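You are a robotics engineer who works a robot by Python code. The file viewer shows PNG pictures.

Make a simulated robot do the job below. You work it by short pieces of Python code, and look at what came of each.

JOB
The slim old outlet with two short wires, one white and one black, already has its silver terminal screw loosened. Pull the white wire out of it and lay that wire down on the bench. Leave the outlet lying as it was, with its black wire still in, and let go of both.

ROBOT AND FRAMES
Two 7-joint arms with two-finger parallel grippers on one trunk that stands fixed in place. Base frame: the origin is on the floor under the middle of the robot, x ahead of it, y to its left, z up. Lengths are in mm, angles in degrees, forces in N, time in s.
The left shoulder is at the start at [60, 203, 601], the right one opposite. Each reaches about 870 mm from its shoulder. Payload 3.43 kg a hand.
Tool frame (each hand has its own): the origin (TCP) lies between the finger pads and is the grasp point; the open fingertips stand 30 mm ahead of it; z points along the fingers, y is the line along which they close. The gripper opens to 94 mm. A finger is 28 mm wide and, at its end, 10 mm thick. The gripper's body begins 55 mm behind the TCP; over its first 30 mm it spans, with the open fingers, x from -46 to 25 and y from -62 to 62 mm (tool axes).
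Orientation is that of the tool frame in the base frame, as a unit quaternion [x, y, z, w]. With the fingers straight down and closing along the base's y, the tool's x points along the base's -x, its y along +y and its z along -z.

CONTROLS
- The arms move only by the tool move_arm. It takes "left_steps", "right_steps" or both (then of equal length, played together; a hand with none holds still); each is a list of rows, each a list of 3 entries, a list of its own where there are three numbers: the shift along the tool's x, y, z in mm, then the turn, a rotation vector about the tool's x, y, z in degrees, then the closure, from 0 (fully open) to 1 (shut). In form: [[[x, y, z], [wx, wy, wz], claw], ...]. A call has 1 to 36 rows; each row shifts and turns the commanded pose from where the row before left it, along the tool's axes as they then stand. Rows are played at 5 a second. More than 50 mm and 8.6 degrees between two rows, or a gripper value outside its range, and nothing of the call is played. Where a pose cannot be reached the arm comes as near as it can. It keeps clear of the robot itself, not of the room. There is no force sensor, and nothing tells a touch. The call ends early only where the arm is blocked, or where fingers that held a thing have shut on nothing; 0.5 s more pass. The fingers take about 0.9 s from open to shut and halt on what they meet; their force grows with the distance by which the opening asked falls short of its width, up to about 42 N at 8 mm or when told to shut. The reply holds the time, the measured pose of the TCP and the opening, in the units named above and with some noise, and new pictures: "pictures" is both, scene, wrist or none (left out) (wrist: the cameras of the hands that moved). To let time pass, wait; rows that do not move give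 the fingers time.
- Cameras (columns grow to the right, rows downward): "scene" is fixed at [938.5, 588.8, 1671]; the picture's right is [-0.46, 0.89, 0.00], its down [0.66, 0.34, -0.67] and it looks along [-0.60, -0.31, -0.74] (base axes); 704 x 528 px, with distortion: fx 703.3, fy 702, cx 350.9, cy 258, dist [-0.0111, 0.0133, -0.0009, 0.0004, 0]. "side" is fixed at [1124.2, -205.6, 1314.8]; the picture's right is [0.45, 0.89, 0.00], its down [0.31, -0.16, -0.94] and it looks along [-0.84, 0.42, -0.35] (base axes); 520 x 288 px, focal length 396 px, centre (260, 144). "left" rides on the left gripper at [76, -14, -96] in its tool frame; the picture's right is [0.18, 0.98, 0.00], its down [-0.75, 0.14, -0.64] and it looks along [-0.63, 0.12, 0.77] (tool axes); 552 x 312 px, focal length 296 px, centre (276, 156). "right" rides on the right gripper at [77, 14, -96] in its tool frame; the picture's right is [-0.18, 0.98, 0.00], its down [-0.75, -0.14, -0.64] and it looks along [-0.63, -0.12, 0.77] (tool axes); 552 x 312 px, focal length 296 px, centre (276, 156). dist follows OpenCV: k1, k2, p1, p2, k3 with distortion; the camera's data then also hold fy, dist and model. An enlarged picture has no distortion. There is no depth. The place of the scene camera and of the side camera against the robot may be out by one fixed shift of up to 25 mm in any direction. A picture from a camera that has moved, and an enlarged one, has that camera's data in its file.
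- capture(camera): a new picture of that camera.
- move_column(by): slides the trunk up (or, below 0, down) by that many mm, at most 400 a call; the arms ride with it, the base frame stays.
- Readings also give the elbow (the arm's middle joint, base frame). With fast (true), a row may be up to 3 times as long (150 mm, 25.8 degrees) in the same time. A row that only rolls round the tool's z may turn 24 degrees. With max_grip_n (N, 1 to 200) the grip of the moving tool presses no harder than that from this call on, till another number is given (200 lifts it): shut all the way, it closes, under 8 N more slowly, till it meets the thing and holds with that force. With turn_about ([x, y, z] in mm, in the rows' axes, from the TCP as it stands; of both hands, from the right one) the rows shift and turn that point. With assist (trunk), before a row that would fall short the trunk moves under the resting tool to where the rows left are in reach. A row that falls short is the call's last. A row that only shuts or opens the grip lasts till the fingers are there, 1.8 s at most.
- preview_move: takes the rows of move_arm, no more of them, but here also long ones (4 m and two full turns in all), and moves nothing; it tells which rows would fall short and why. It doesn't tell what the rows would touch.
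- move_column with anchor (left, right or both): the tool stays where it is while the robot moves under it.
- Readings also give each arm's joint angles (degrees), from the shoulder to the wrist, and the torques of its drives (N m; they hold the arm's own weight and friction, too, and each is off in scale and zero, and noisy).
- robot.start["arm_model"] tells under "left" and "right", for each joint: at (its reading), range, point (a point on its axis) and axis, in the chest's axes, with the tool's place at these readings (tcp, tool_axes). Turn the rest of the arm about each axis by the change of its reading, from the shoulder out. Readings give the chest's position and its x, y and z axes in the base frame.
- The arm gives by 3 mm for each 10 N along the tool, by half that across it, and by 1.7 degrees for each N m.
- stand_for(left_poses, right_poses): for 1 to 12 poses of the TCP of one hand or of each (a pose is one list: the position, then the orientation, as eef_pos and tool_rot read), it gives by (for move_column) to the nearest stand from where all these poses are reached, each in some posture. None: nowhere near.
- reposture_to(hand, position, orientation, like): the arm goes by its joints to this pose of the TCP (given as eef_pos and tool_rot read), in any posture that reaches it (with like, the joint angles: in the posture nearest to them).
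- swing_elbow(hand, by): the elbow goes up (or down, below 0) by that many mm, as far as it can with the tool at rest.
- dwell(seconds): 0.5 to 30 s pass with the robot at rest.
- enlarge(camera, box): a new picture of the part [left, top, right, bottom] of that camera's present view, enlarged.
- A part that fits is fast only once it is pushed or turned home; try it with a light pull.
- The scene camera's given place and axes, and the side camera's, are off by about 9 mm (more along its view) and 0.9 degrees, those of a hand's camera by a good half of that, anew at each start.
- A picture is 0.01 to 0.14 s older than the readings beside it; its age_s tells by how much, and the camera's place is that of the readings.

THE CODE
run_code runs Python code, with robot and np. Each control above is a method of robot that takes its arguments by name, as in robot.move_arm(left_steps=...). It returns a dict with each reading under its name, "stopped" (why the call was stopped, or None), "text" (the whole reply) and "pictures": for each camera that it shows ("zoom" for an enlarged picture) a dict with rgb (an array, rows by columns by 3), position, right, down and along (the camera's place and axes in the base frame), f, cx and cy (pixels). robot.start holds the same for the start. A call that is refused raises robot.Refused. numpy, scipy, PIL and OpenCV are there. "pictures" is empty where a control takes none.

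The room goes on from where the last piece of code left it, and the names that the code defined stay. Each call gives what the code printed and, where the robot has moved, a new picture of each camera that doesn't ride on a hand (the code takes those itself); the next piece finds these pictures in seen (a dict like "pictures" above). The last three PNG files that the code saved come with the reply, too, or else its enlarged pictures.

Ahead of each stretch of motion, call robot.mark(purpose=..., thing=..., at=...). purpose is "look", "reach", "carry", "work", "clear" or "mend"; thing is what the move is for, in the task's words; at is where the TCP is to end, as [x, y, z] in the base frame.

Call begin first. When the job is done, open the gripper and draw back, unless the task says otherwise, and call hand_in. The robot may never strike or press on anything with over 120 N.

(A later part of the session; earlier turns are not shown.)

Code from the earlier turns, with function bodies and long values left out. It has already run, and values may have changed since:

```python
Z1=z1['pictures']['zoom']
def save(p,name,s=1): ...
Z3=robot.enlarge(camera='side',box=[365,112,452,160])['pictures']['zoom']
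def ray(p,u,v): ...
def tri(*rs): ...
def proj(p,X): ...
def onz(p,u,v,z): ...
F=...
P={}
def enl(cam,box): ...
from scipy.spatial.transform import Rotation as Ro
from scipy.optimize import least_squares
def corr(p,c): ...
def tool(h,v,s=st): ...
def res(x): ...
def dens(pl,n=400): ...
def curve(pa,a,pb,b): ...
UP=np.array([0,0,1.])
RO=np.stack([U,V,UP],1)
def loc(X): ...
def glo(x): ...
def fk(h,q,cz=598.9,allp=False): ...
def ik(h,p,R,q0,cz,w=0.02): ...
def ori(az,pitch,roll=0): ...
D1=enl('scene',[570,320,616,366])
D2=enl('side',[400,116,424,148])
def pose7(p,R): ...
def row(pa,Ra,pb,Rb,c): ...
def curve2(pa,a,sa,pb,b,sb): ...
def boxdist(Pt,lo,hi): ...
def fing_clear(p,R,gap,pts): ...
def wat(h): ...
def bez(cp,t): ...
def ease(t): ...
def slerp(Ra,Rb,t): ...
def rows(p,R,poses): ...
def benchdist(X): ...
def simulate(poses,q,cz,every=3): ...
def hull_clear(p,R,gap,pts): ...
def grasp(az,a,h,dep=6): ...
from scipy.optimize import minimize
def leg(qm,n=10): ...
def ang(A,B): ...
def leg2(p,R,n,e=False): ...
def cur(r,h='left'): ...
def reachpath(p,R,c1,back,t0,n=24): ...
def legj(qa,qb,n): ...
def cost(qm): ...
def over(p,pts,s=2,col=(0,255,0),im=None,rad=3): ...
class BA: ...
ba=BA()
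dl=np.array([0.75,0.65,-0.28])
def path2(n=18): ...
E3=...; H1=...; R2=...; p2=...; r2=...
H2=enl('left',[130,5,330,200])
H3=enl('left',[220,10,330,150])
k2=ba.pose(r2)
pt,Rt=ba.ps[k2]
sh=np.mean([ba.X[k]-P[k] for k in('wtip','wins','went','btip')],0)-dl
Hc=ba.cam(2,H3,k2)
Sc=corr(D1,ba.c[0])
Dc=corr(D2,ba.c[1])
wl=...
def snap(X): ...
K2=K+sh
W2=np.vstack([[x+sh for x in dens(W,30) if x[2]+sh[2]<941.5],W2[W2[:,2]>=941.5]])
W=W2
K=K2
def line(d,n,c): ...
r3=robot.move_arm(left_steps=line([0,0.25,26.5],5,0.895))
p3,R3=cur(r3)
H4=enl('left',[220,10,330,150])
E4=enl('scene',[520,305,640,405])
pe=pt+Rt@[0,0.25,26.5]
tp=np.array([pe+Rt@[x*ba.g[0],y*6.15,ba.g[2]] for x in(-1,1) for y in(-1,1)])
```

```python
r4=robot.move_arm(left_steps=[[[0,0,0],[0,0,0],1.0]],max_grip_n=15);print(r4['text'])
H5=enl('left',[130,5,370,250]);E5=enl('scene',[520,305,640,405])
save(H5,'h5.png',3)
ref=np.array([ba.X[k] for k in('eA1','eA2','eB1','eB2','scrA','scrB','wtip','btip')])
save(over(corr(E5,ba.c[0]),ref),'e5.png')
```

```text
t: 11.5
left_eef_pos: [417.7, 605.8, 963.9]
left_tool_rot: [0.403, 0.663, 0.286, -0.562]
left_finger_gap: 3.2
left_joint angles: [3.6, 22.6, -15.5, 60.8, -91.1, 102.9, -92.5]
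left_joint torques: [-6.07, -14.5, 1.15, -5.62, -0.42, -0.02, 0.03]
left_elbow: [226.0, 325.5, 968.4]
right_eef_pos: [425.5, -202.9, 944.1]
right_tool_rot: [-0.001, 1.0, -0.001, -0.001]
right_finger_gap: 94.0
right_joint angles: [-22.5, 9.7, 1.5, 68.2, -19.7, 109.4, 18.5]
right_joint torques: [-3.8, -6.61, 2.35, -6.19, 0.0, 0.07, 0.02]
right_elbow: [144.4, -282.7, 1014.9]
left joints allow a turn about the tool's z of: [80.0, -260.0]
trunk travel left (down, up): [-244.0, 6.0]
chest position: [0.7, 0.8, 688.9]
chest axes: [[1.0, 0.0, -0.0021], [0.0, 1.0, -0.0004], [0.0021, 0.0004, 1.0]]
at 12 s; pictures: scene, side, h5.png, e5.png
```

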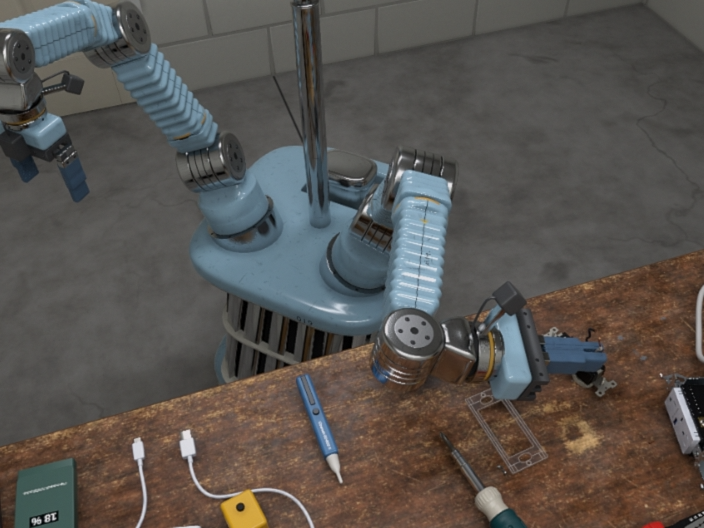

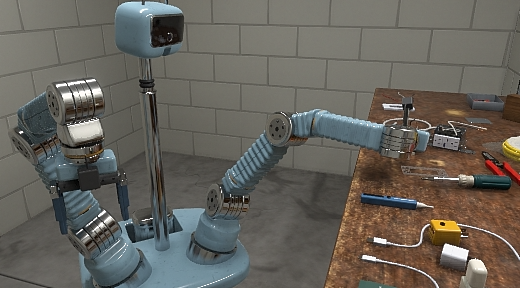

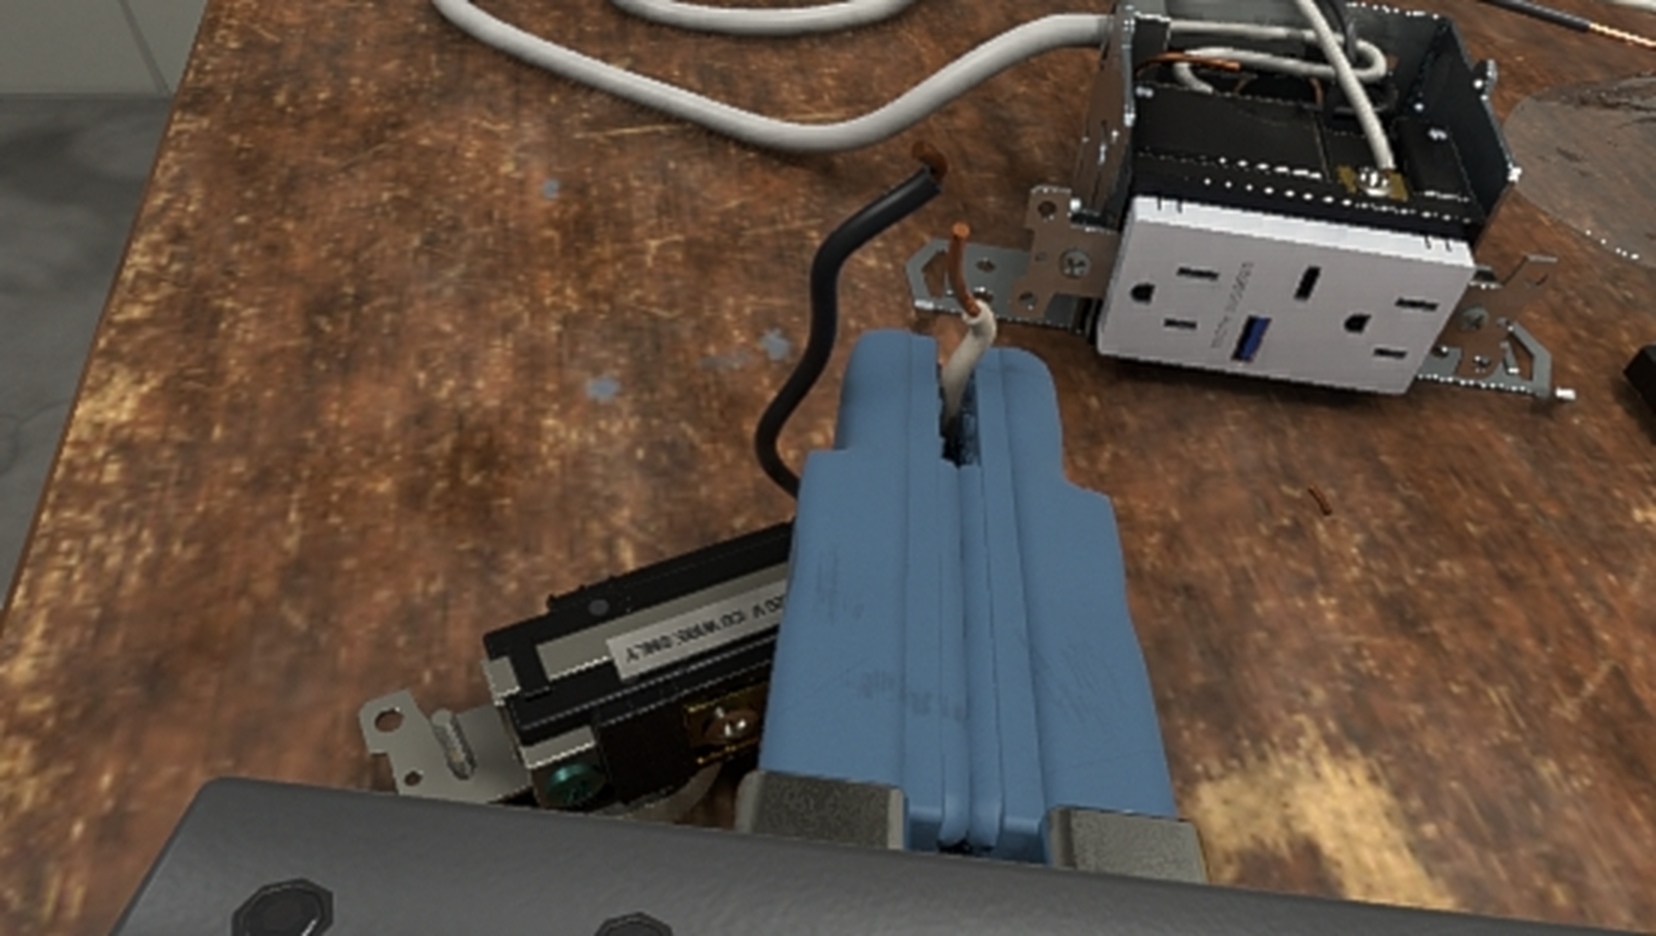

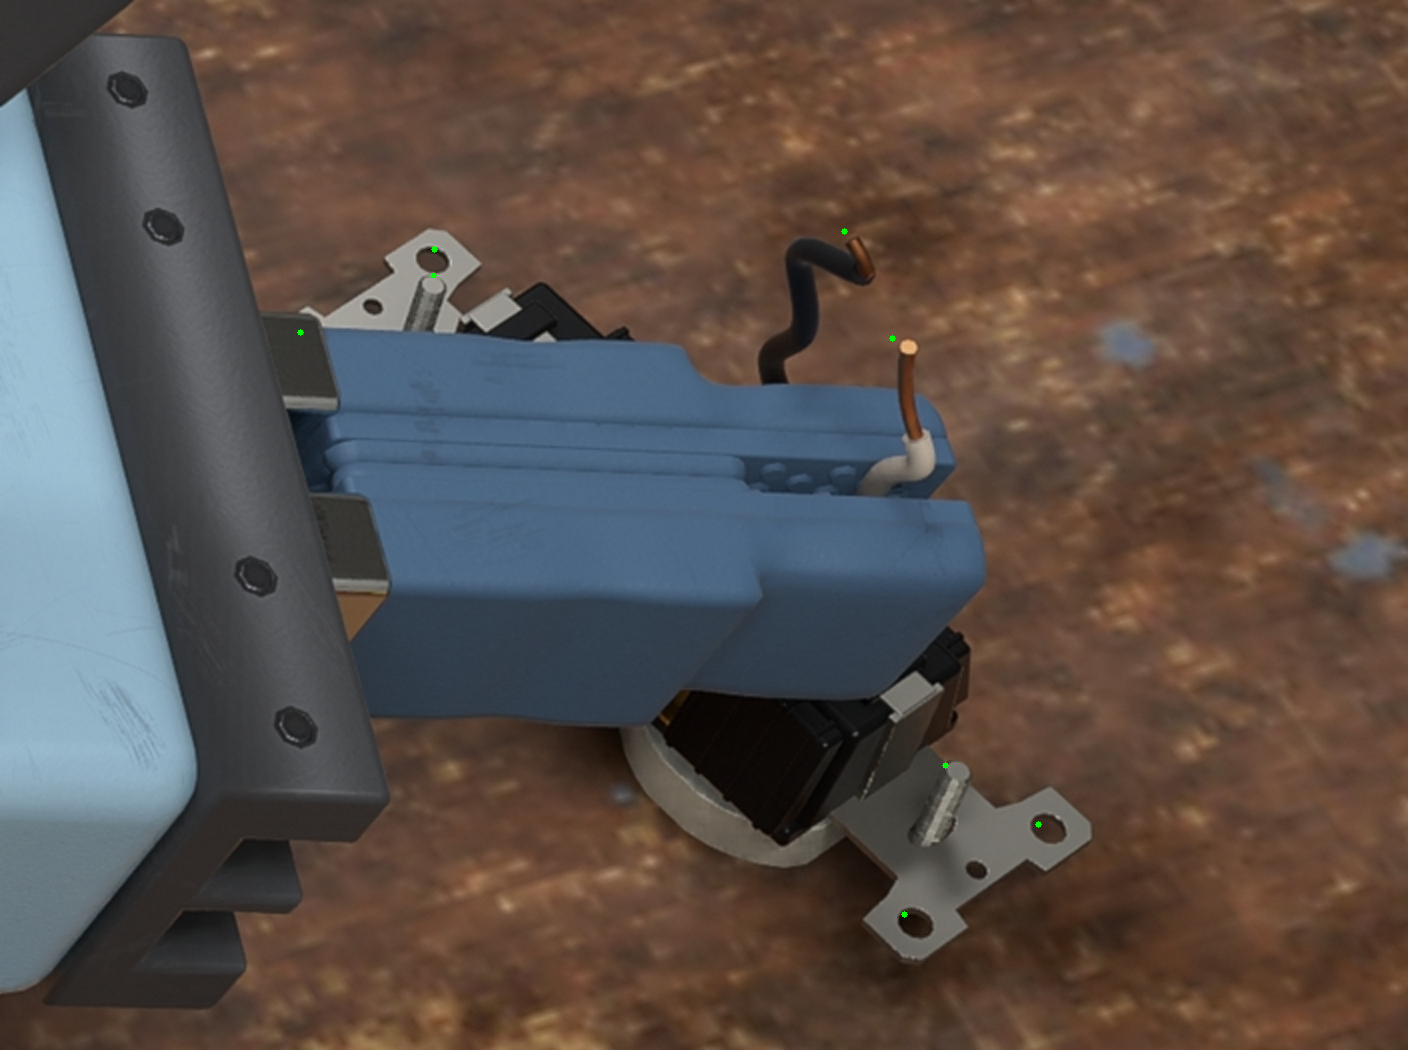

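```python
p4,R4=cur(r4)
robot.mark(purpose='work',thing='white wire',at=[float(v) for v in p4+UP*20])
r5=robot.move_arm(left_steps=line(R4.T@(UP*7),5,1.0));print(r5['text'])
H6=enl('left',[130,5,370,250]);E6=enl('scene',[520,305,640,405])
save(H6,'h6.png',3)
save(over(corr(E6,ba.c[0]),ref),'e6.png')
```

```text
t: 13.6
left_eef_pos: [416.2, 605.3, 970.1]
left_tool_rot: [0.405, 0.664, 0.285, -0.56]
left_finger_gap: 3.2
left_joint angles: [3.4, 22.7, -15.6, 59.4, -91.2, 103.1, -93.9]
left_joint torques: [-6.99, -16.0, 1.12, -6.33, -0.95, 0.06, -0.05]
left_elbow: [225.7, 328.3, 965.2]
right_eef_pos: [425.6, -202.6, 944.2]
right_tool_rot: [-0.001, 1.0, -0.001, -0.001]
right_finger_gap: 94.0
right_joint angles: [-22.5, 9.7, 1.5, 68.2, -19.7, 109.4, 18.5]
right_joint torques: [-3.74, -6.63, 2.53, -6.25, 0.02, 0.09, 0.01]
right_elbow: [144.4, -282.7, 1014.9]
left joints allow a turn about the tool's z of: [70.0, -260.0]
trunk travel left (down, up): [-244.0, 6.0]
chest position: [0.9, 1.0, 688.8]
chest axes: [[1.0, 0.0, -0.0023], [0.0, 1.0, -0.0007], [0.0023, 0.0007, 1.0]]
at 14 s; pictures: scene, side, h6.png, e6.png
```

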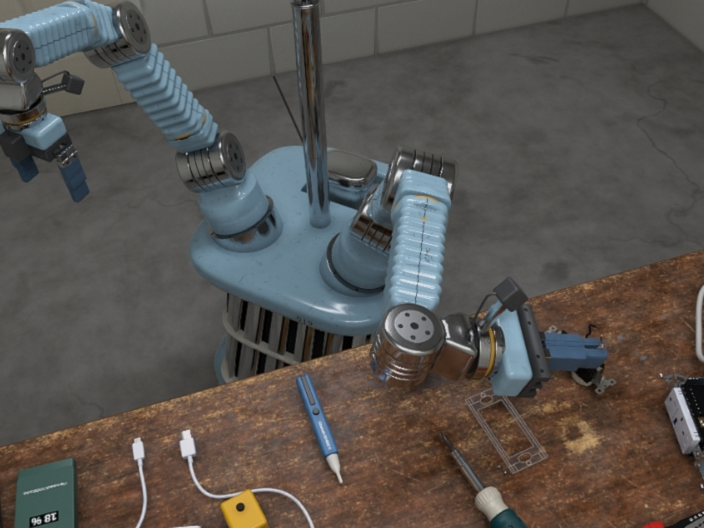

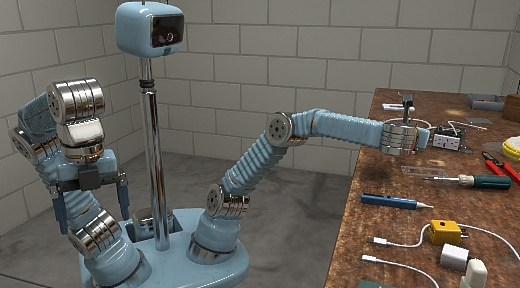

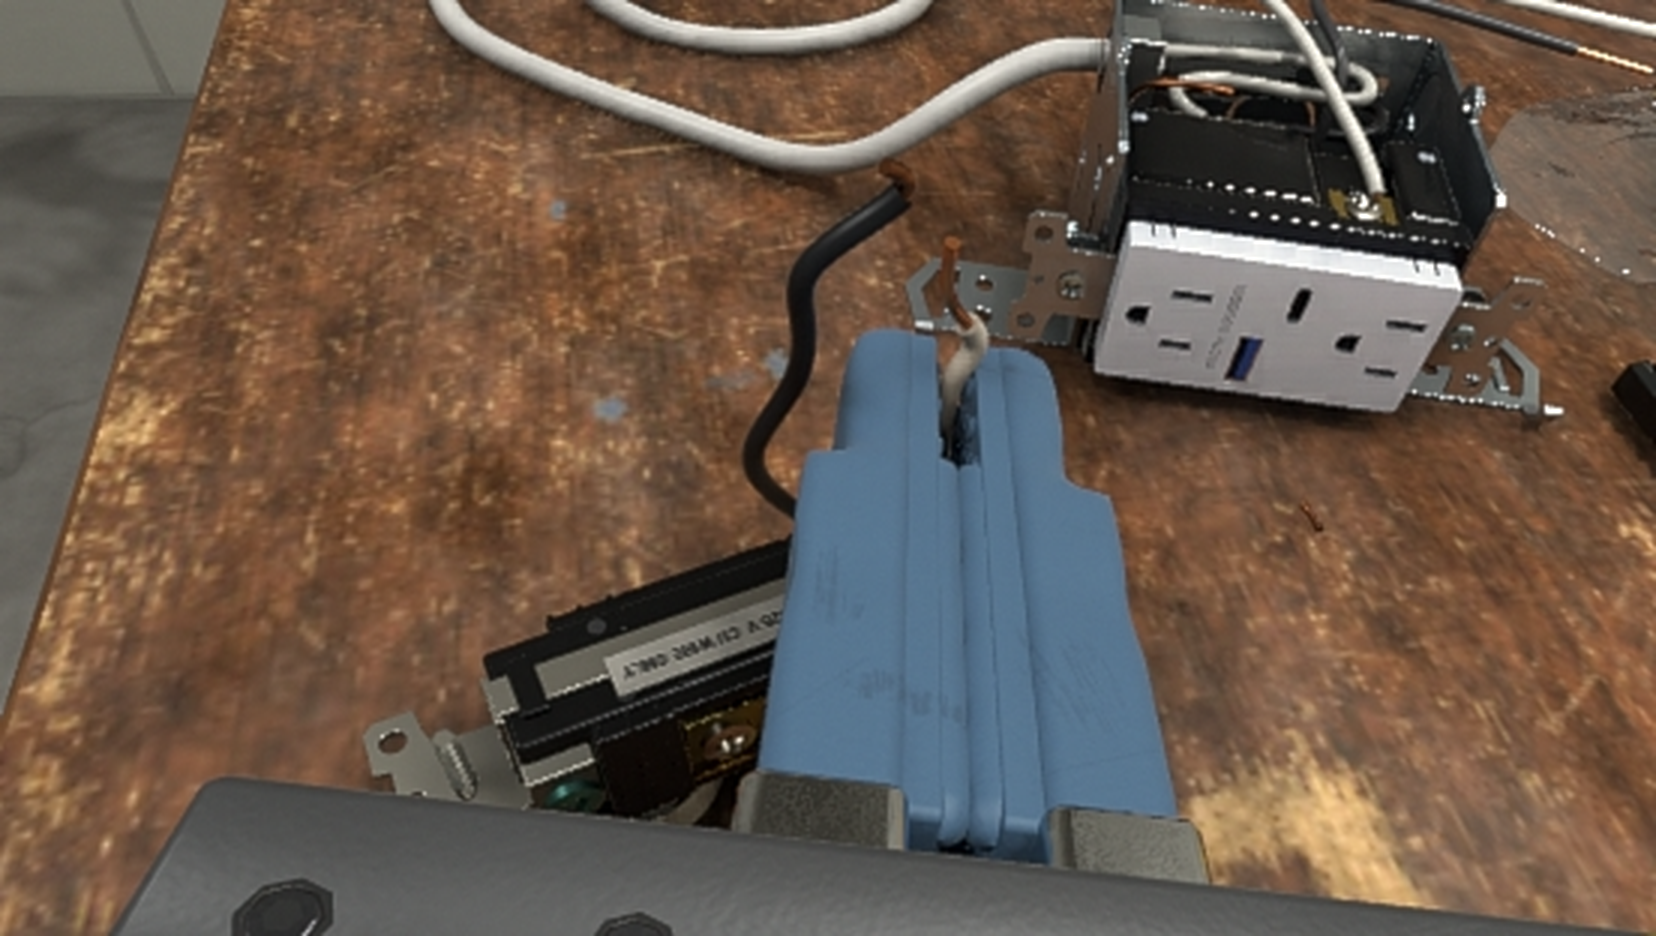

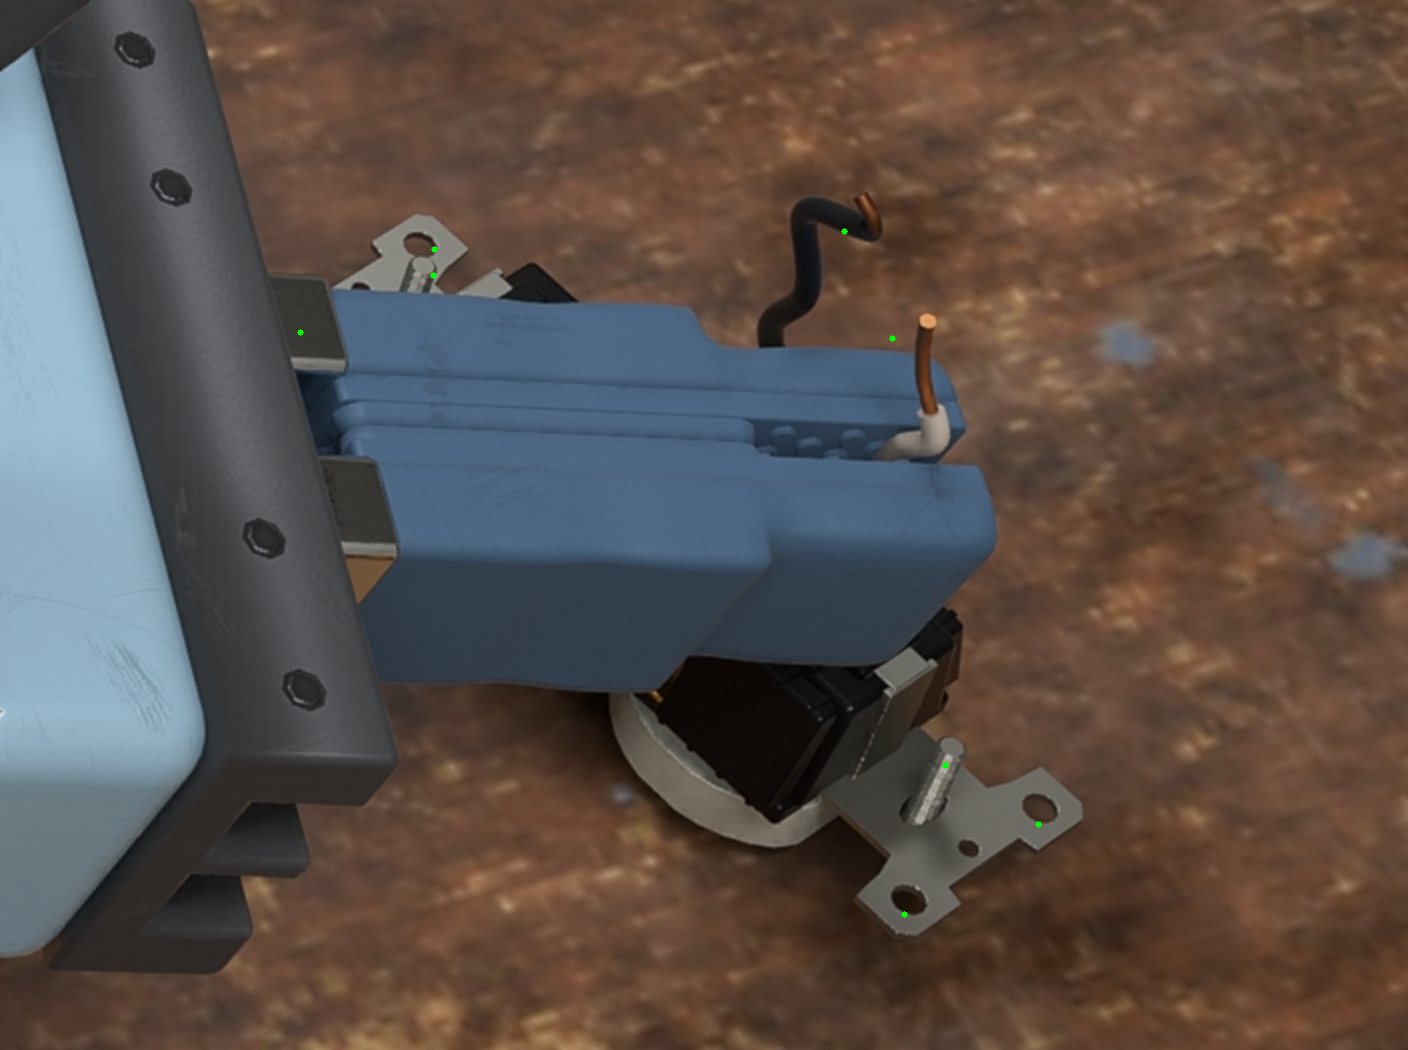

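```python
XO={k:ba.X[k].copy() for k in F};OC2=np.mean([XO[k] for k in('eA1','eA2','eB1','eB2')],0);OC2[2]-=9.6;print(OC2)
OC=OC2.copy()
def handfit(r,E,scrs):
    p,R=cur(r);c=corr(E,ba.c[0]);g=ba.g
    def f(x):
        Rr=Ro.from_rotvec(np.radians(x[3:])).as_matrix()@R
        return np.r_[np.ravel([proj(c,p+x[:3]+Rr@[g[3],np.sign(i)*g[3+abs(i)],g[6]])*2-uv for i,uv in zip((-2,-1,1,2),scrs)]),(x[:3]-[-.7,-.6,-.1])/0.5,(x[3:]-[-.2,.1,.1])/0.15]
    x=least_squares(f,np.zeros(6)).x;return p+x[:3],Ro.from_rotvec(np.radians(x[3:])).as_matrix()@R
def outfit(views):
    def T(x,X): return OC+RO@(x[:3]+Ro.from_rotvec(np.radians(x[3:])).apply(loc(X)))
    def f(x): return np.concatenate([proj(c,T(x,XO[k]))*s-uv for c,s,o in views for k,uv in o.items()])
    o=least_squares(f,np.zeros(6));print('outlet shift/turn',np.round(o.x,2).tolist(),'rms px',round(np.sqrt(np.mean(o.fun**2)),1))
    return o.x,lambda X:T(o.x,X)
for r_,E,H,sc,oe,oh,wt in((r4,E5,H5,[(127,89),(163,226),(256,576),(296,727)],dict(eA2=(432,259),scrA=(433,285),scrB=(957,771),eB1=(915,922),eB2=(1048,828),btip=(853,239)),dict(eA2=(388,719),scrA=(443,718),btip=(920,148)),((908,347),(960,231))),
 (r5,E6,H6,[(134,49),(171,187),(264,538),(304,690)],dict(eA2=(420,244),scrA=(423,266),scrB=(951,748),eB1=(909,899),eB2=(1040,808),btip=(862,196)),dict(eA2=(392,741),scrA=(443,738),btip=(887,167)),((927,321),(952,244)))):
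    ph,Rh=handfit(r_,E,sc);ce=corr(E,ba.c[0]);ch=ba.hand(H,ph,Rh);print('hand',ph)
    x,T=outfit([(ce,2,oe),(ch,3,oh)])
    w_,e=tri(ray(ce,*np.array(wt[0])/2),ray(ch,*np.array(wt[1])/3));print('wtip vs outlet',(w_-T(XO['wtip']))@RO,e,'in hand',(w_-ph)@Rh)
    print('feet',[round(T(glo([u,v,0]))[2]-OC[2],1) for u,v in((-33,-9),(-33,9),(-19,17),(19,17),(33,9),(33,-9))],'hole',loc(T(XO['went']))-loc(XO['went']))
```

```text
[381.2 607.9 900.3]
hand [417.2 605.6 963.7]
outlet shift/turn [1.3, -0.61, 0.36, 0.01, -0.02, 1.02] rms px 0.8
wtip vs outlet [ 0.4  0.5 -0. ] [np.float64(0.046097996357529154), np.float64(0.04609799635771689)] in hand [34.3 -4.  13.8]
feet [np.float64(0.3), np.float64(0.4), np.float64(0.4), np.float64(0.4), np.float64(0.4), np.float64(0.4)] hole [ 1.4 -0.3  0.4]
hand [416.6 605.  969.4]
outlet shift/turn [-0.51, -1.23, 2.29, -1.89, -0.38, 1.33] rms px 1.1
wtip vs outlet [2.5 0.1 0.1] [np.float64(0.08433987424333224), np.float64(0.0843398742432386)] in hand [31.8 -4.3 16.3]
feet [np.float64(2.4), np.float64(1.8), np.float64(1.6), np.float64(1.8), np.float64(2.2), np.float64(2.8)] hole [-0.6  0.1  2.6]
at 14 s; pictures: none, as the robot has not moved
```

```python
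H7=enl('left',[130,5,370,250]);E7=enl('scene',[520,305,640,405])
save(H7,'h7.png',3)
save(over(corr(E7,ba.c[0]),ref),'e7.png')
S7=enl('side',[365,120,452,168]);save(S7,'s7.png',2)
```

```text
at 14 s; pictures: h7.png, e7.png, s7.png
```

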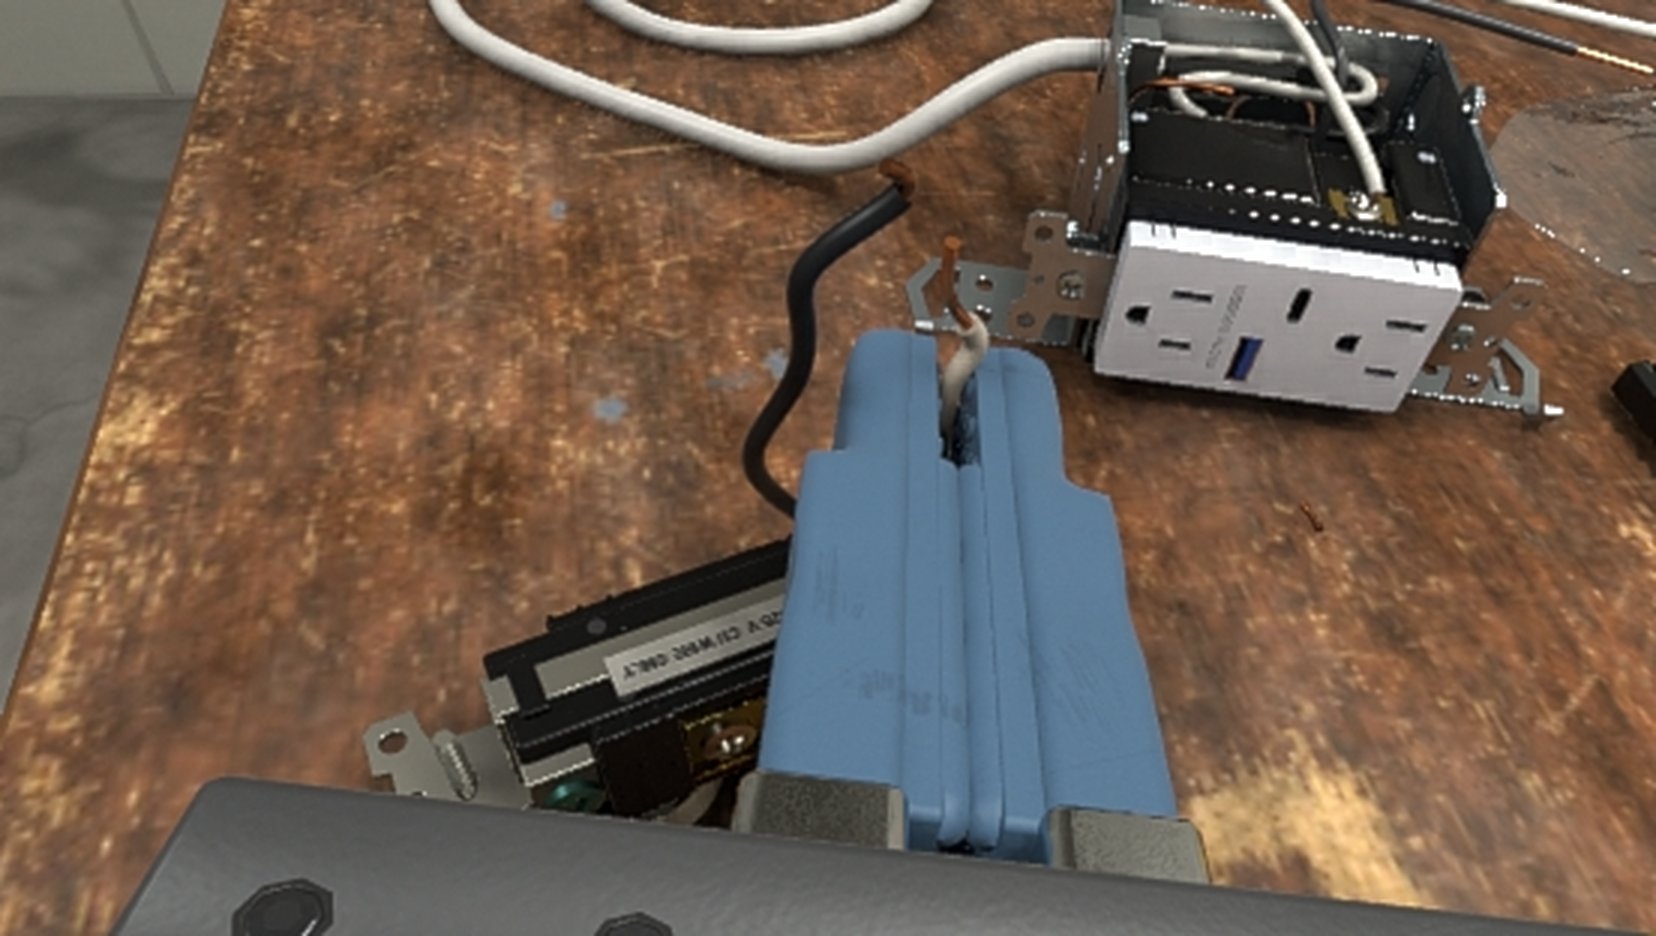

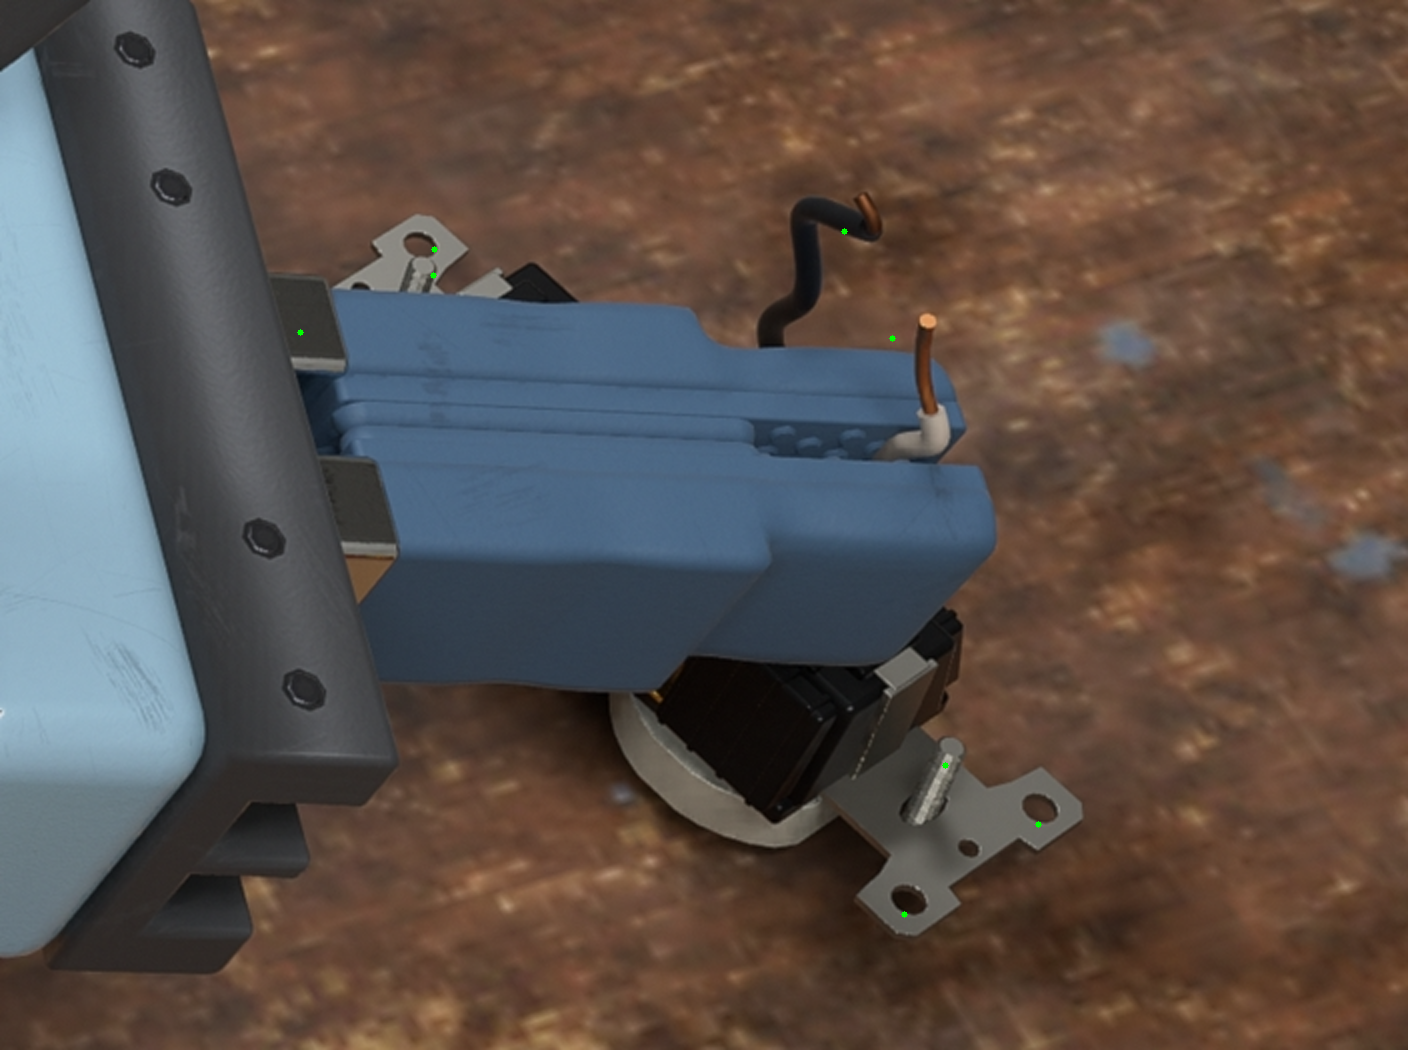

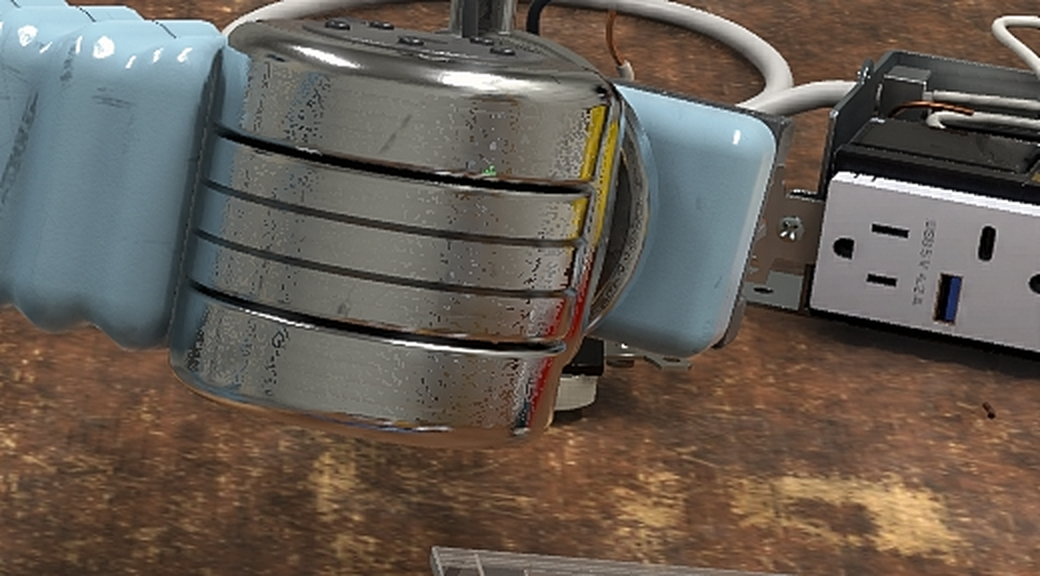

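```python
r6=robot.dwell(seconds=1.0);print(r6['t'],r6['left_eef_pos'],r6['left_finger_gap'])
H8=enl('left',[130,5,370,250]);E8=enl('scene',[520,305,640,405])
save(H8,'h8.png',3)
save(over(corr(E8,ba.c[0]),ref),'e8.png')
H9=enl('left',[255,55,310,135]);save(H9,'h9.png',3)
```

```text
14.7 [416.3, 605.2, 970.2] 3.1
at 15 s; pictures: scene, side, h8.png, e8.png, h9.png
```

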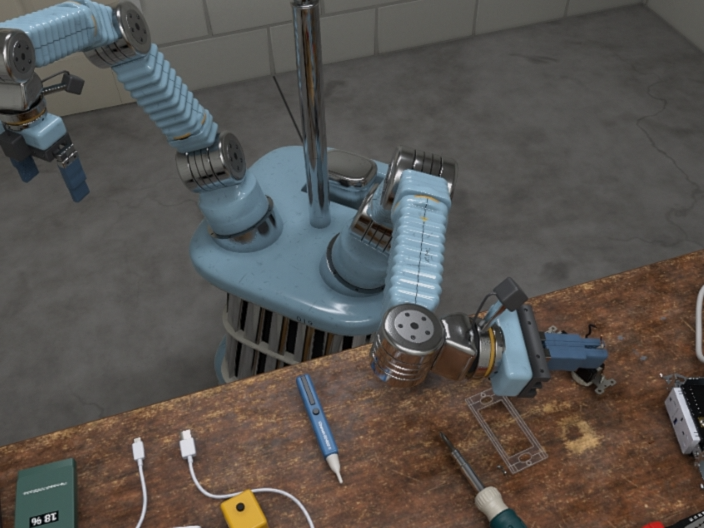

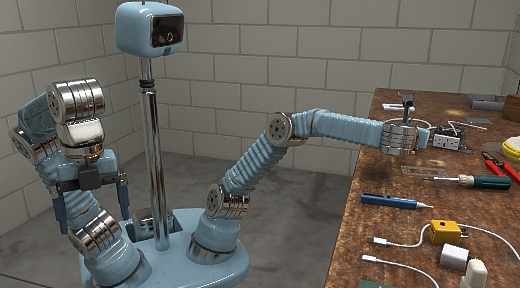

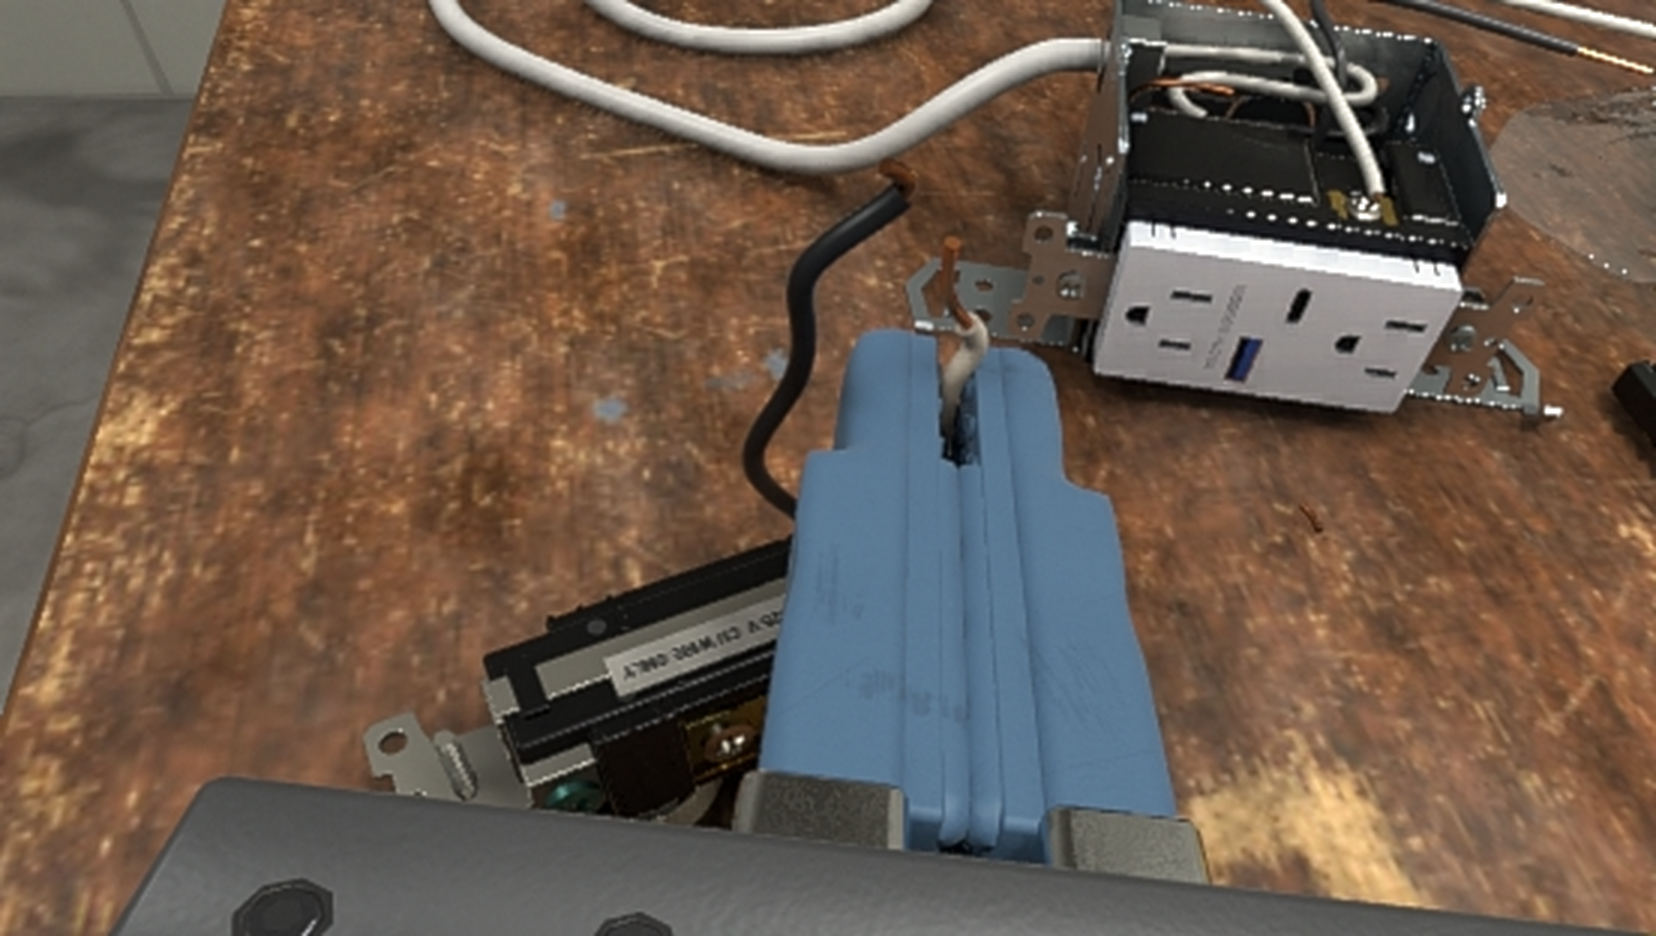

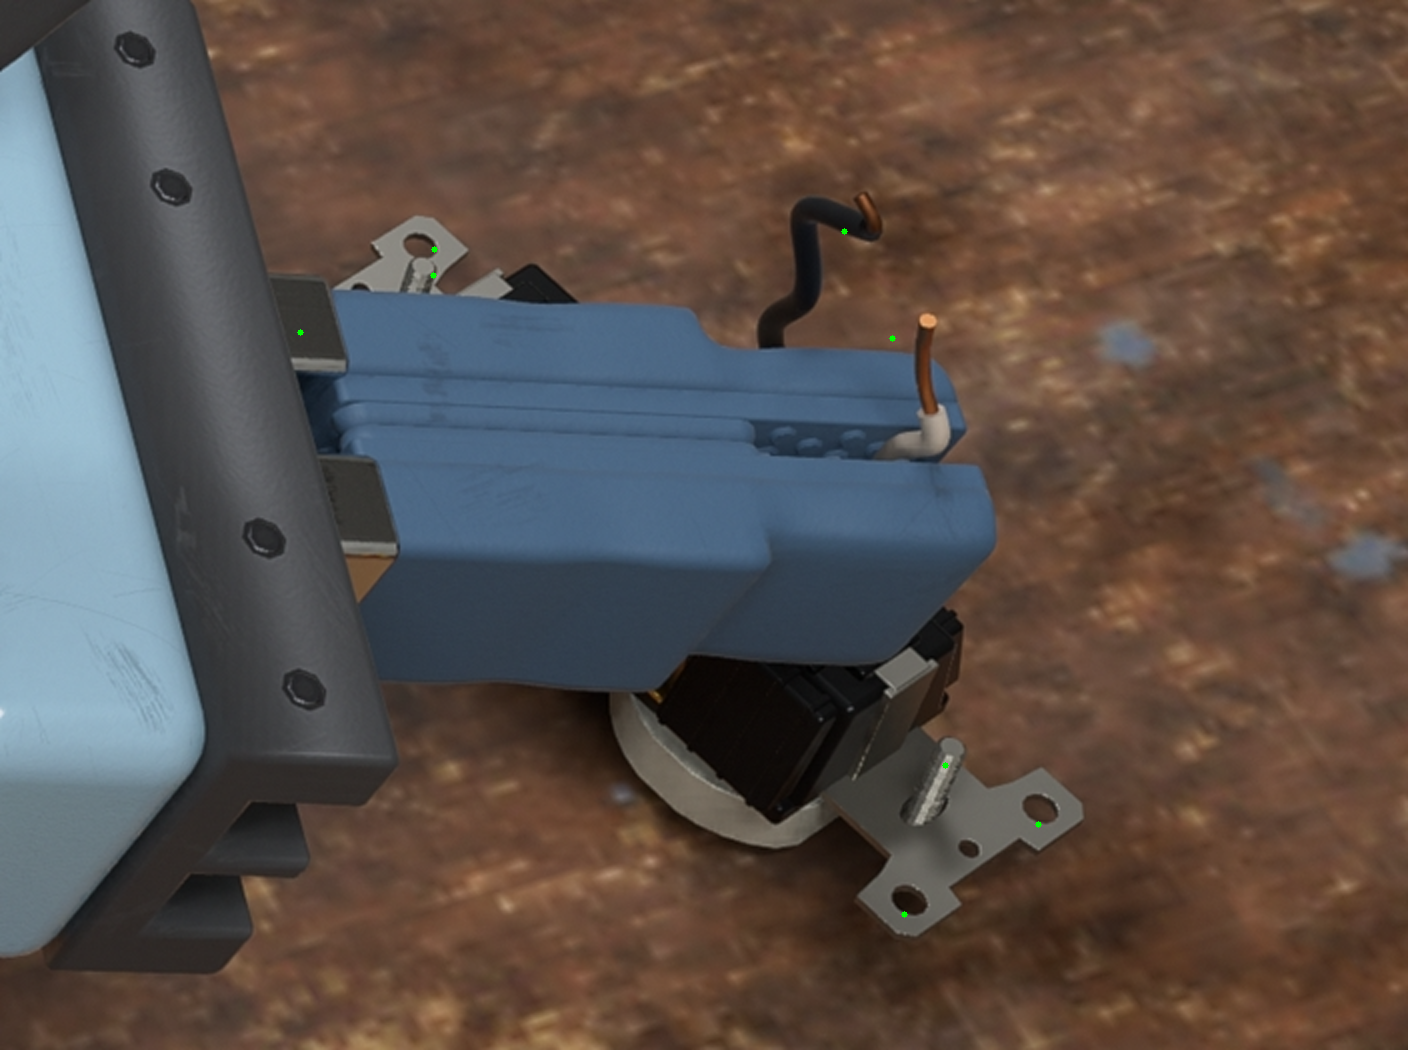

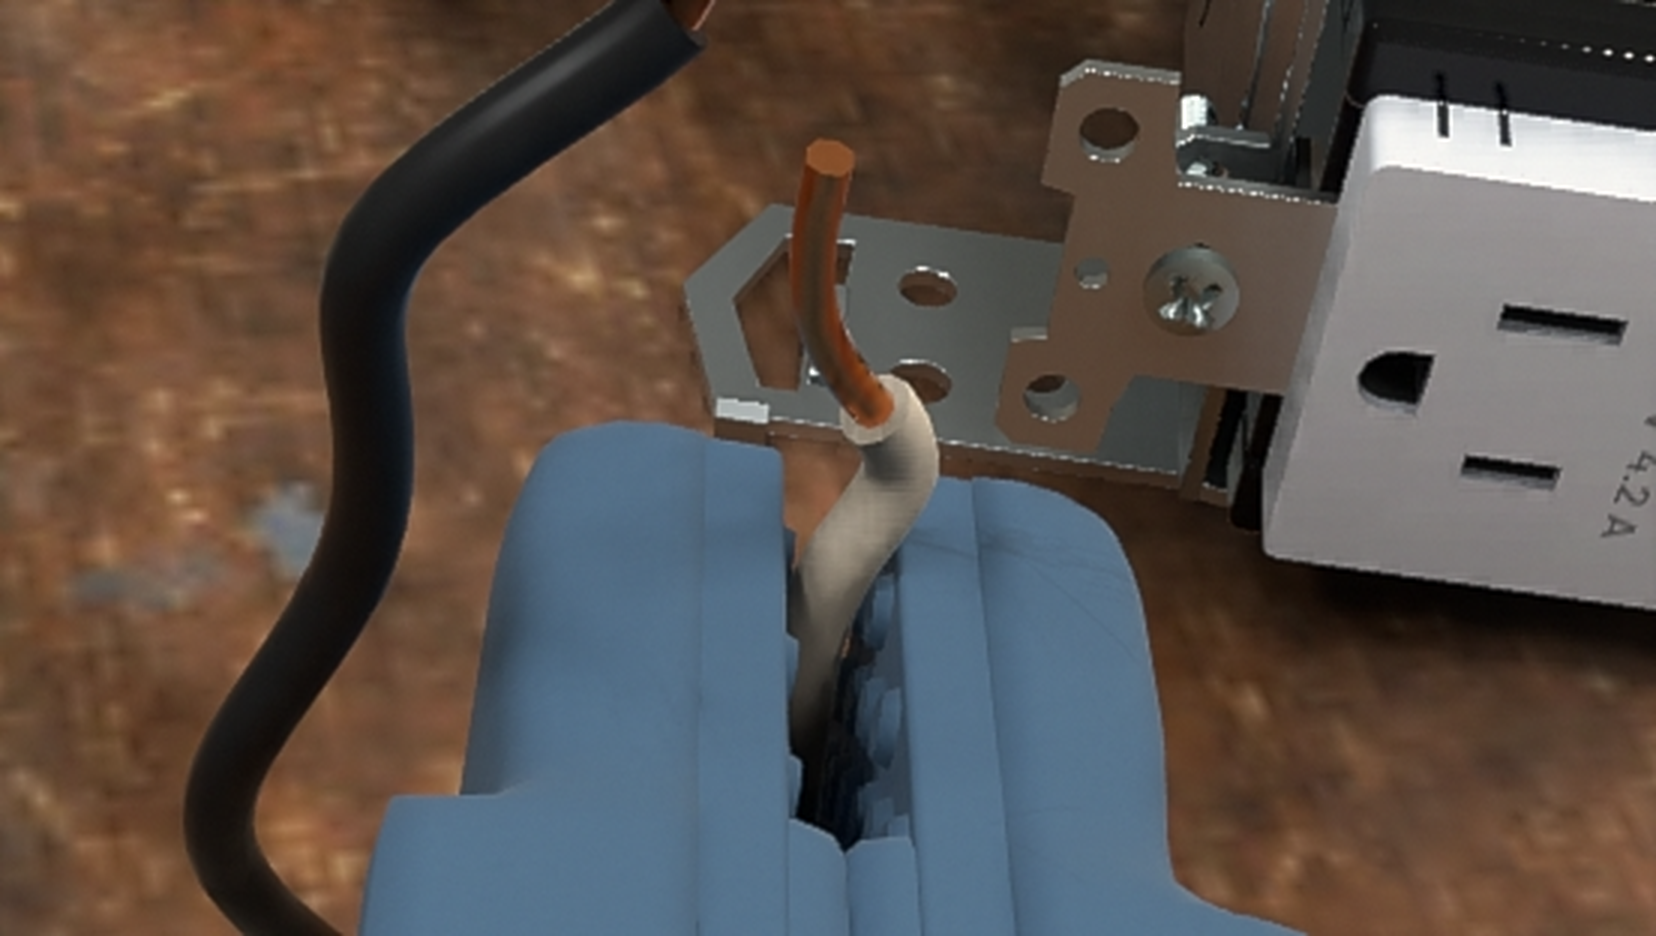

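```python
pr,Rr=cur(r6,'right');qr=np.array(r6['right_joint angles']);CZ=688.8
_,_,pts=fk('right',qr,CZ,True);SR=pts[1];print(SR,fk('right',qr,CZ)[0],pr)
for j4 in(2,12.7,20,25,30,35,40):
    q=qr.copy();q[3]=j4;print(j4,round(np.linalg.norm(fk('right',q,CZ,True)[2][5]-SR),1),end='; ')
print()
for az in(30,68):
  for D in(815,825,835,840,845,850,860):
    R=ori(az,6);tip=np.array([SR[0]+D*np.cos(np.radians(az)),SR[1]+D*np.sin(np.radians(az)),924]);p=tip-R[:,2]*30
    mid=np.array([480,100,980.])
    print(az,D,round(np.linalg.norm(p-R[:,2]*205-SR),1),loc(tip) if az==68 else '',robot.preview_move(right_steps=rows(pr,Rr,[(mid,ori(az*0.6,35),.4),(p-R[:,2]*60,R,.4),(p,R,.4)]))['text'][:200])
Zc=corr(Z1,ba.c[0]);Z3c=corr(Z3,ba.c[1]);H2c=ba.cam(2,H2,k2)
for n,a,b in(('blockTopNear',(478,407),(361,406)),('blockBotNear',(423,500),(360,477)),('blockBotFar',(488,563),(411,479)),('block2BotFar',(775,835),(598,484))):
    x,e=tri(ray(Zc,a[0]/2,a[1]/2),ray(Z3c,b[0]/2,b[1]/2));print(n,loc(x),np.round(e,1))
for n,a,b in(('blkside block',(623,322),(622,607)),('blkside rib',(679,372),(690,588)),('top corner',(541,275),(551,644))):
    x,e=tri(ray(Zc,a[0]/2,a[1]/2),ray(H2c,b[0]/3,b[1]/3));print(n,loc(x),np.round(e,1))
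for uv in((262,335),(292,370),(440,220),(481,254),(418,220),(261,320)): print('ear',loc(onz(Zc,uv[0]/2,uv[1]/2,909.8)))
```

```text
[  59.3 -203.9  689.9] [ 421.6 -203.5  947.8] [ 425.6 -202.6  944.2]
2 661.2; 12.7 664.0; 20 662.6; 25 660.1; 30 656.4; 35 651.4; 40 645.2; 
30 815 636.2  every row is in reach
30 825 645.4  every row is in reach
30 835 654.6  every row is in reach
30 840 659.2  every row is in reach
30 845 663.8  every row is in reach
30 850 668.4  right hand would fall short: row 3 (row 3: the arm is stretched; short by 4.0 mm and 0.0 degrees; no clear posture reaches the last pose from here; with assist the robot looks for a place from which t
30 860 677.6  right hand would fall short: row 3 (row 3: the arm is stretched; short by 14.0 mm and 0.0 degrees; no clear posture reaches the last pose from here; with assist the robot looks for a place from which 
68 815 636.2 [-56.9 -13.8  23.7] right hand would fall short: row 2, 3 (row 2: the arm would meet the other arm; short by 169.0 mm and 17.0 degrees; no clear posture reaches the last pose from here; it does with the tool turned by [2
68 825 645.4 [-47.  -12.4  23.7] right hand would fall short: row 2, 3 (row 2: the arm would meet the other arm; short by 176.0 mm and 17.0 degrees; no clear posture reaches the last pose from here; with assist the robot looks for a 
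68 835 654.6 [-37.1 -11.   23.7] right hand would fall short: row 2, 3 (row 2: the arm would meet the other arm; short by 183.0 mm and 17.0 degrees; no clear posture reaches the last pose from here; with assist the robot looks for a 
68 840 659.2 [-32.1 -10.3  23.7] right hand would fall short: row 2, 3 (row 2: the arm would meet the other arm; short by 188.0 mm and 18.0 degrees; no clear posture reaches the last pose from here; with assist the robot looks for a 
68 845 663.8 [-27.2  -9.6  23.7] right hand would fall short: row 2, 3 (row 2: the arm would meet the other arm; short by 192.0 mm and 18.0 degrees; no clear posture reaches the last pose from here; with assist the robot looks for a 
68 850 668.4 [-22.2  -8.9  23.7] right hand would fall short: row 2, 3 (row 2: the arm would meet the other arm; short by 197.0 mm and 19.0 degrees; no clear posture reaches the last pose from here; with assist the robot looks for a 
68 860 677.6 [-12.3  -7.5  23.7] right hand would fall short: row 2, 3 (row 2: the arm would meet the other arm; short by 205.0 mm and 19.0 degrees; no clear posture reaches the last pose from here; with assist the robot looks for a 
blockTopNear [-22.9 -11.2  24.5] [0.3 0.3]
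blockBotNear [-22.8 -16.1   8.8] [0.5 0.5]
blockBotFar [-11.5 -16.4   9. ] [0.9 0.9]
block2BotFar [ 32.9 -13.7   7.2] [0. 0.]
blkside block [-22.4  11.8  24.9] [0. 0.]
blkside rib [-13.3  11.7  25.2] [0.1 0.1]
top corner [-32.5   7.9  25.8] [0. 0.]
ear [-51.6 -15.4   9.5]
ear [-45.7 -16.    9.5]
ear [-52.3  14.9   9.5]
ear [-45.7  15.4   9.5]
ear [-53.8  12.7   9.5]
ear [-53.3 -13.9   9.5]
at 15 s; pictures: scene, side
```

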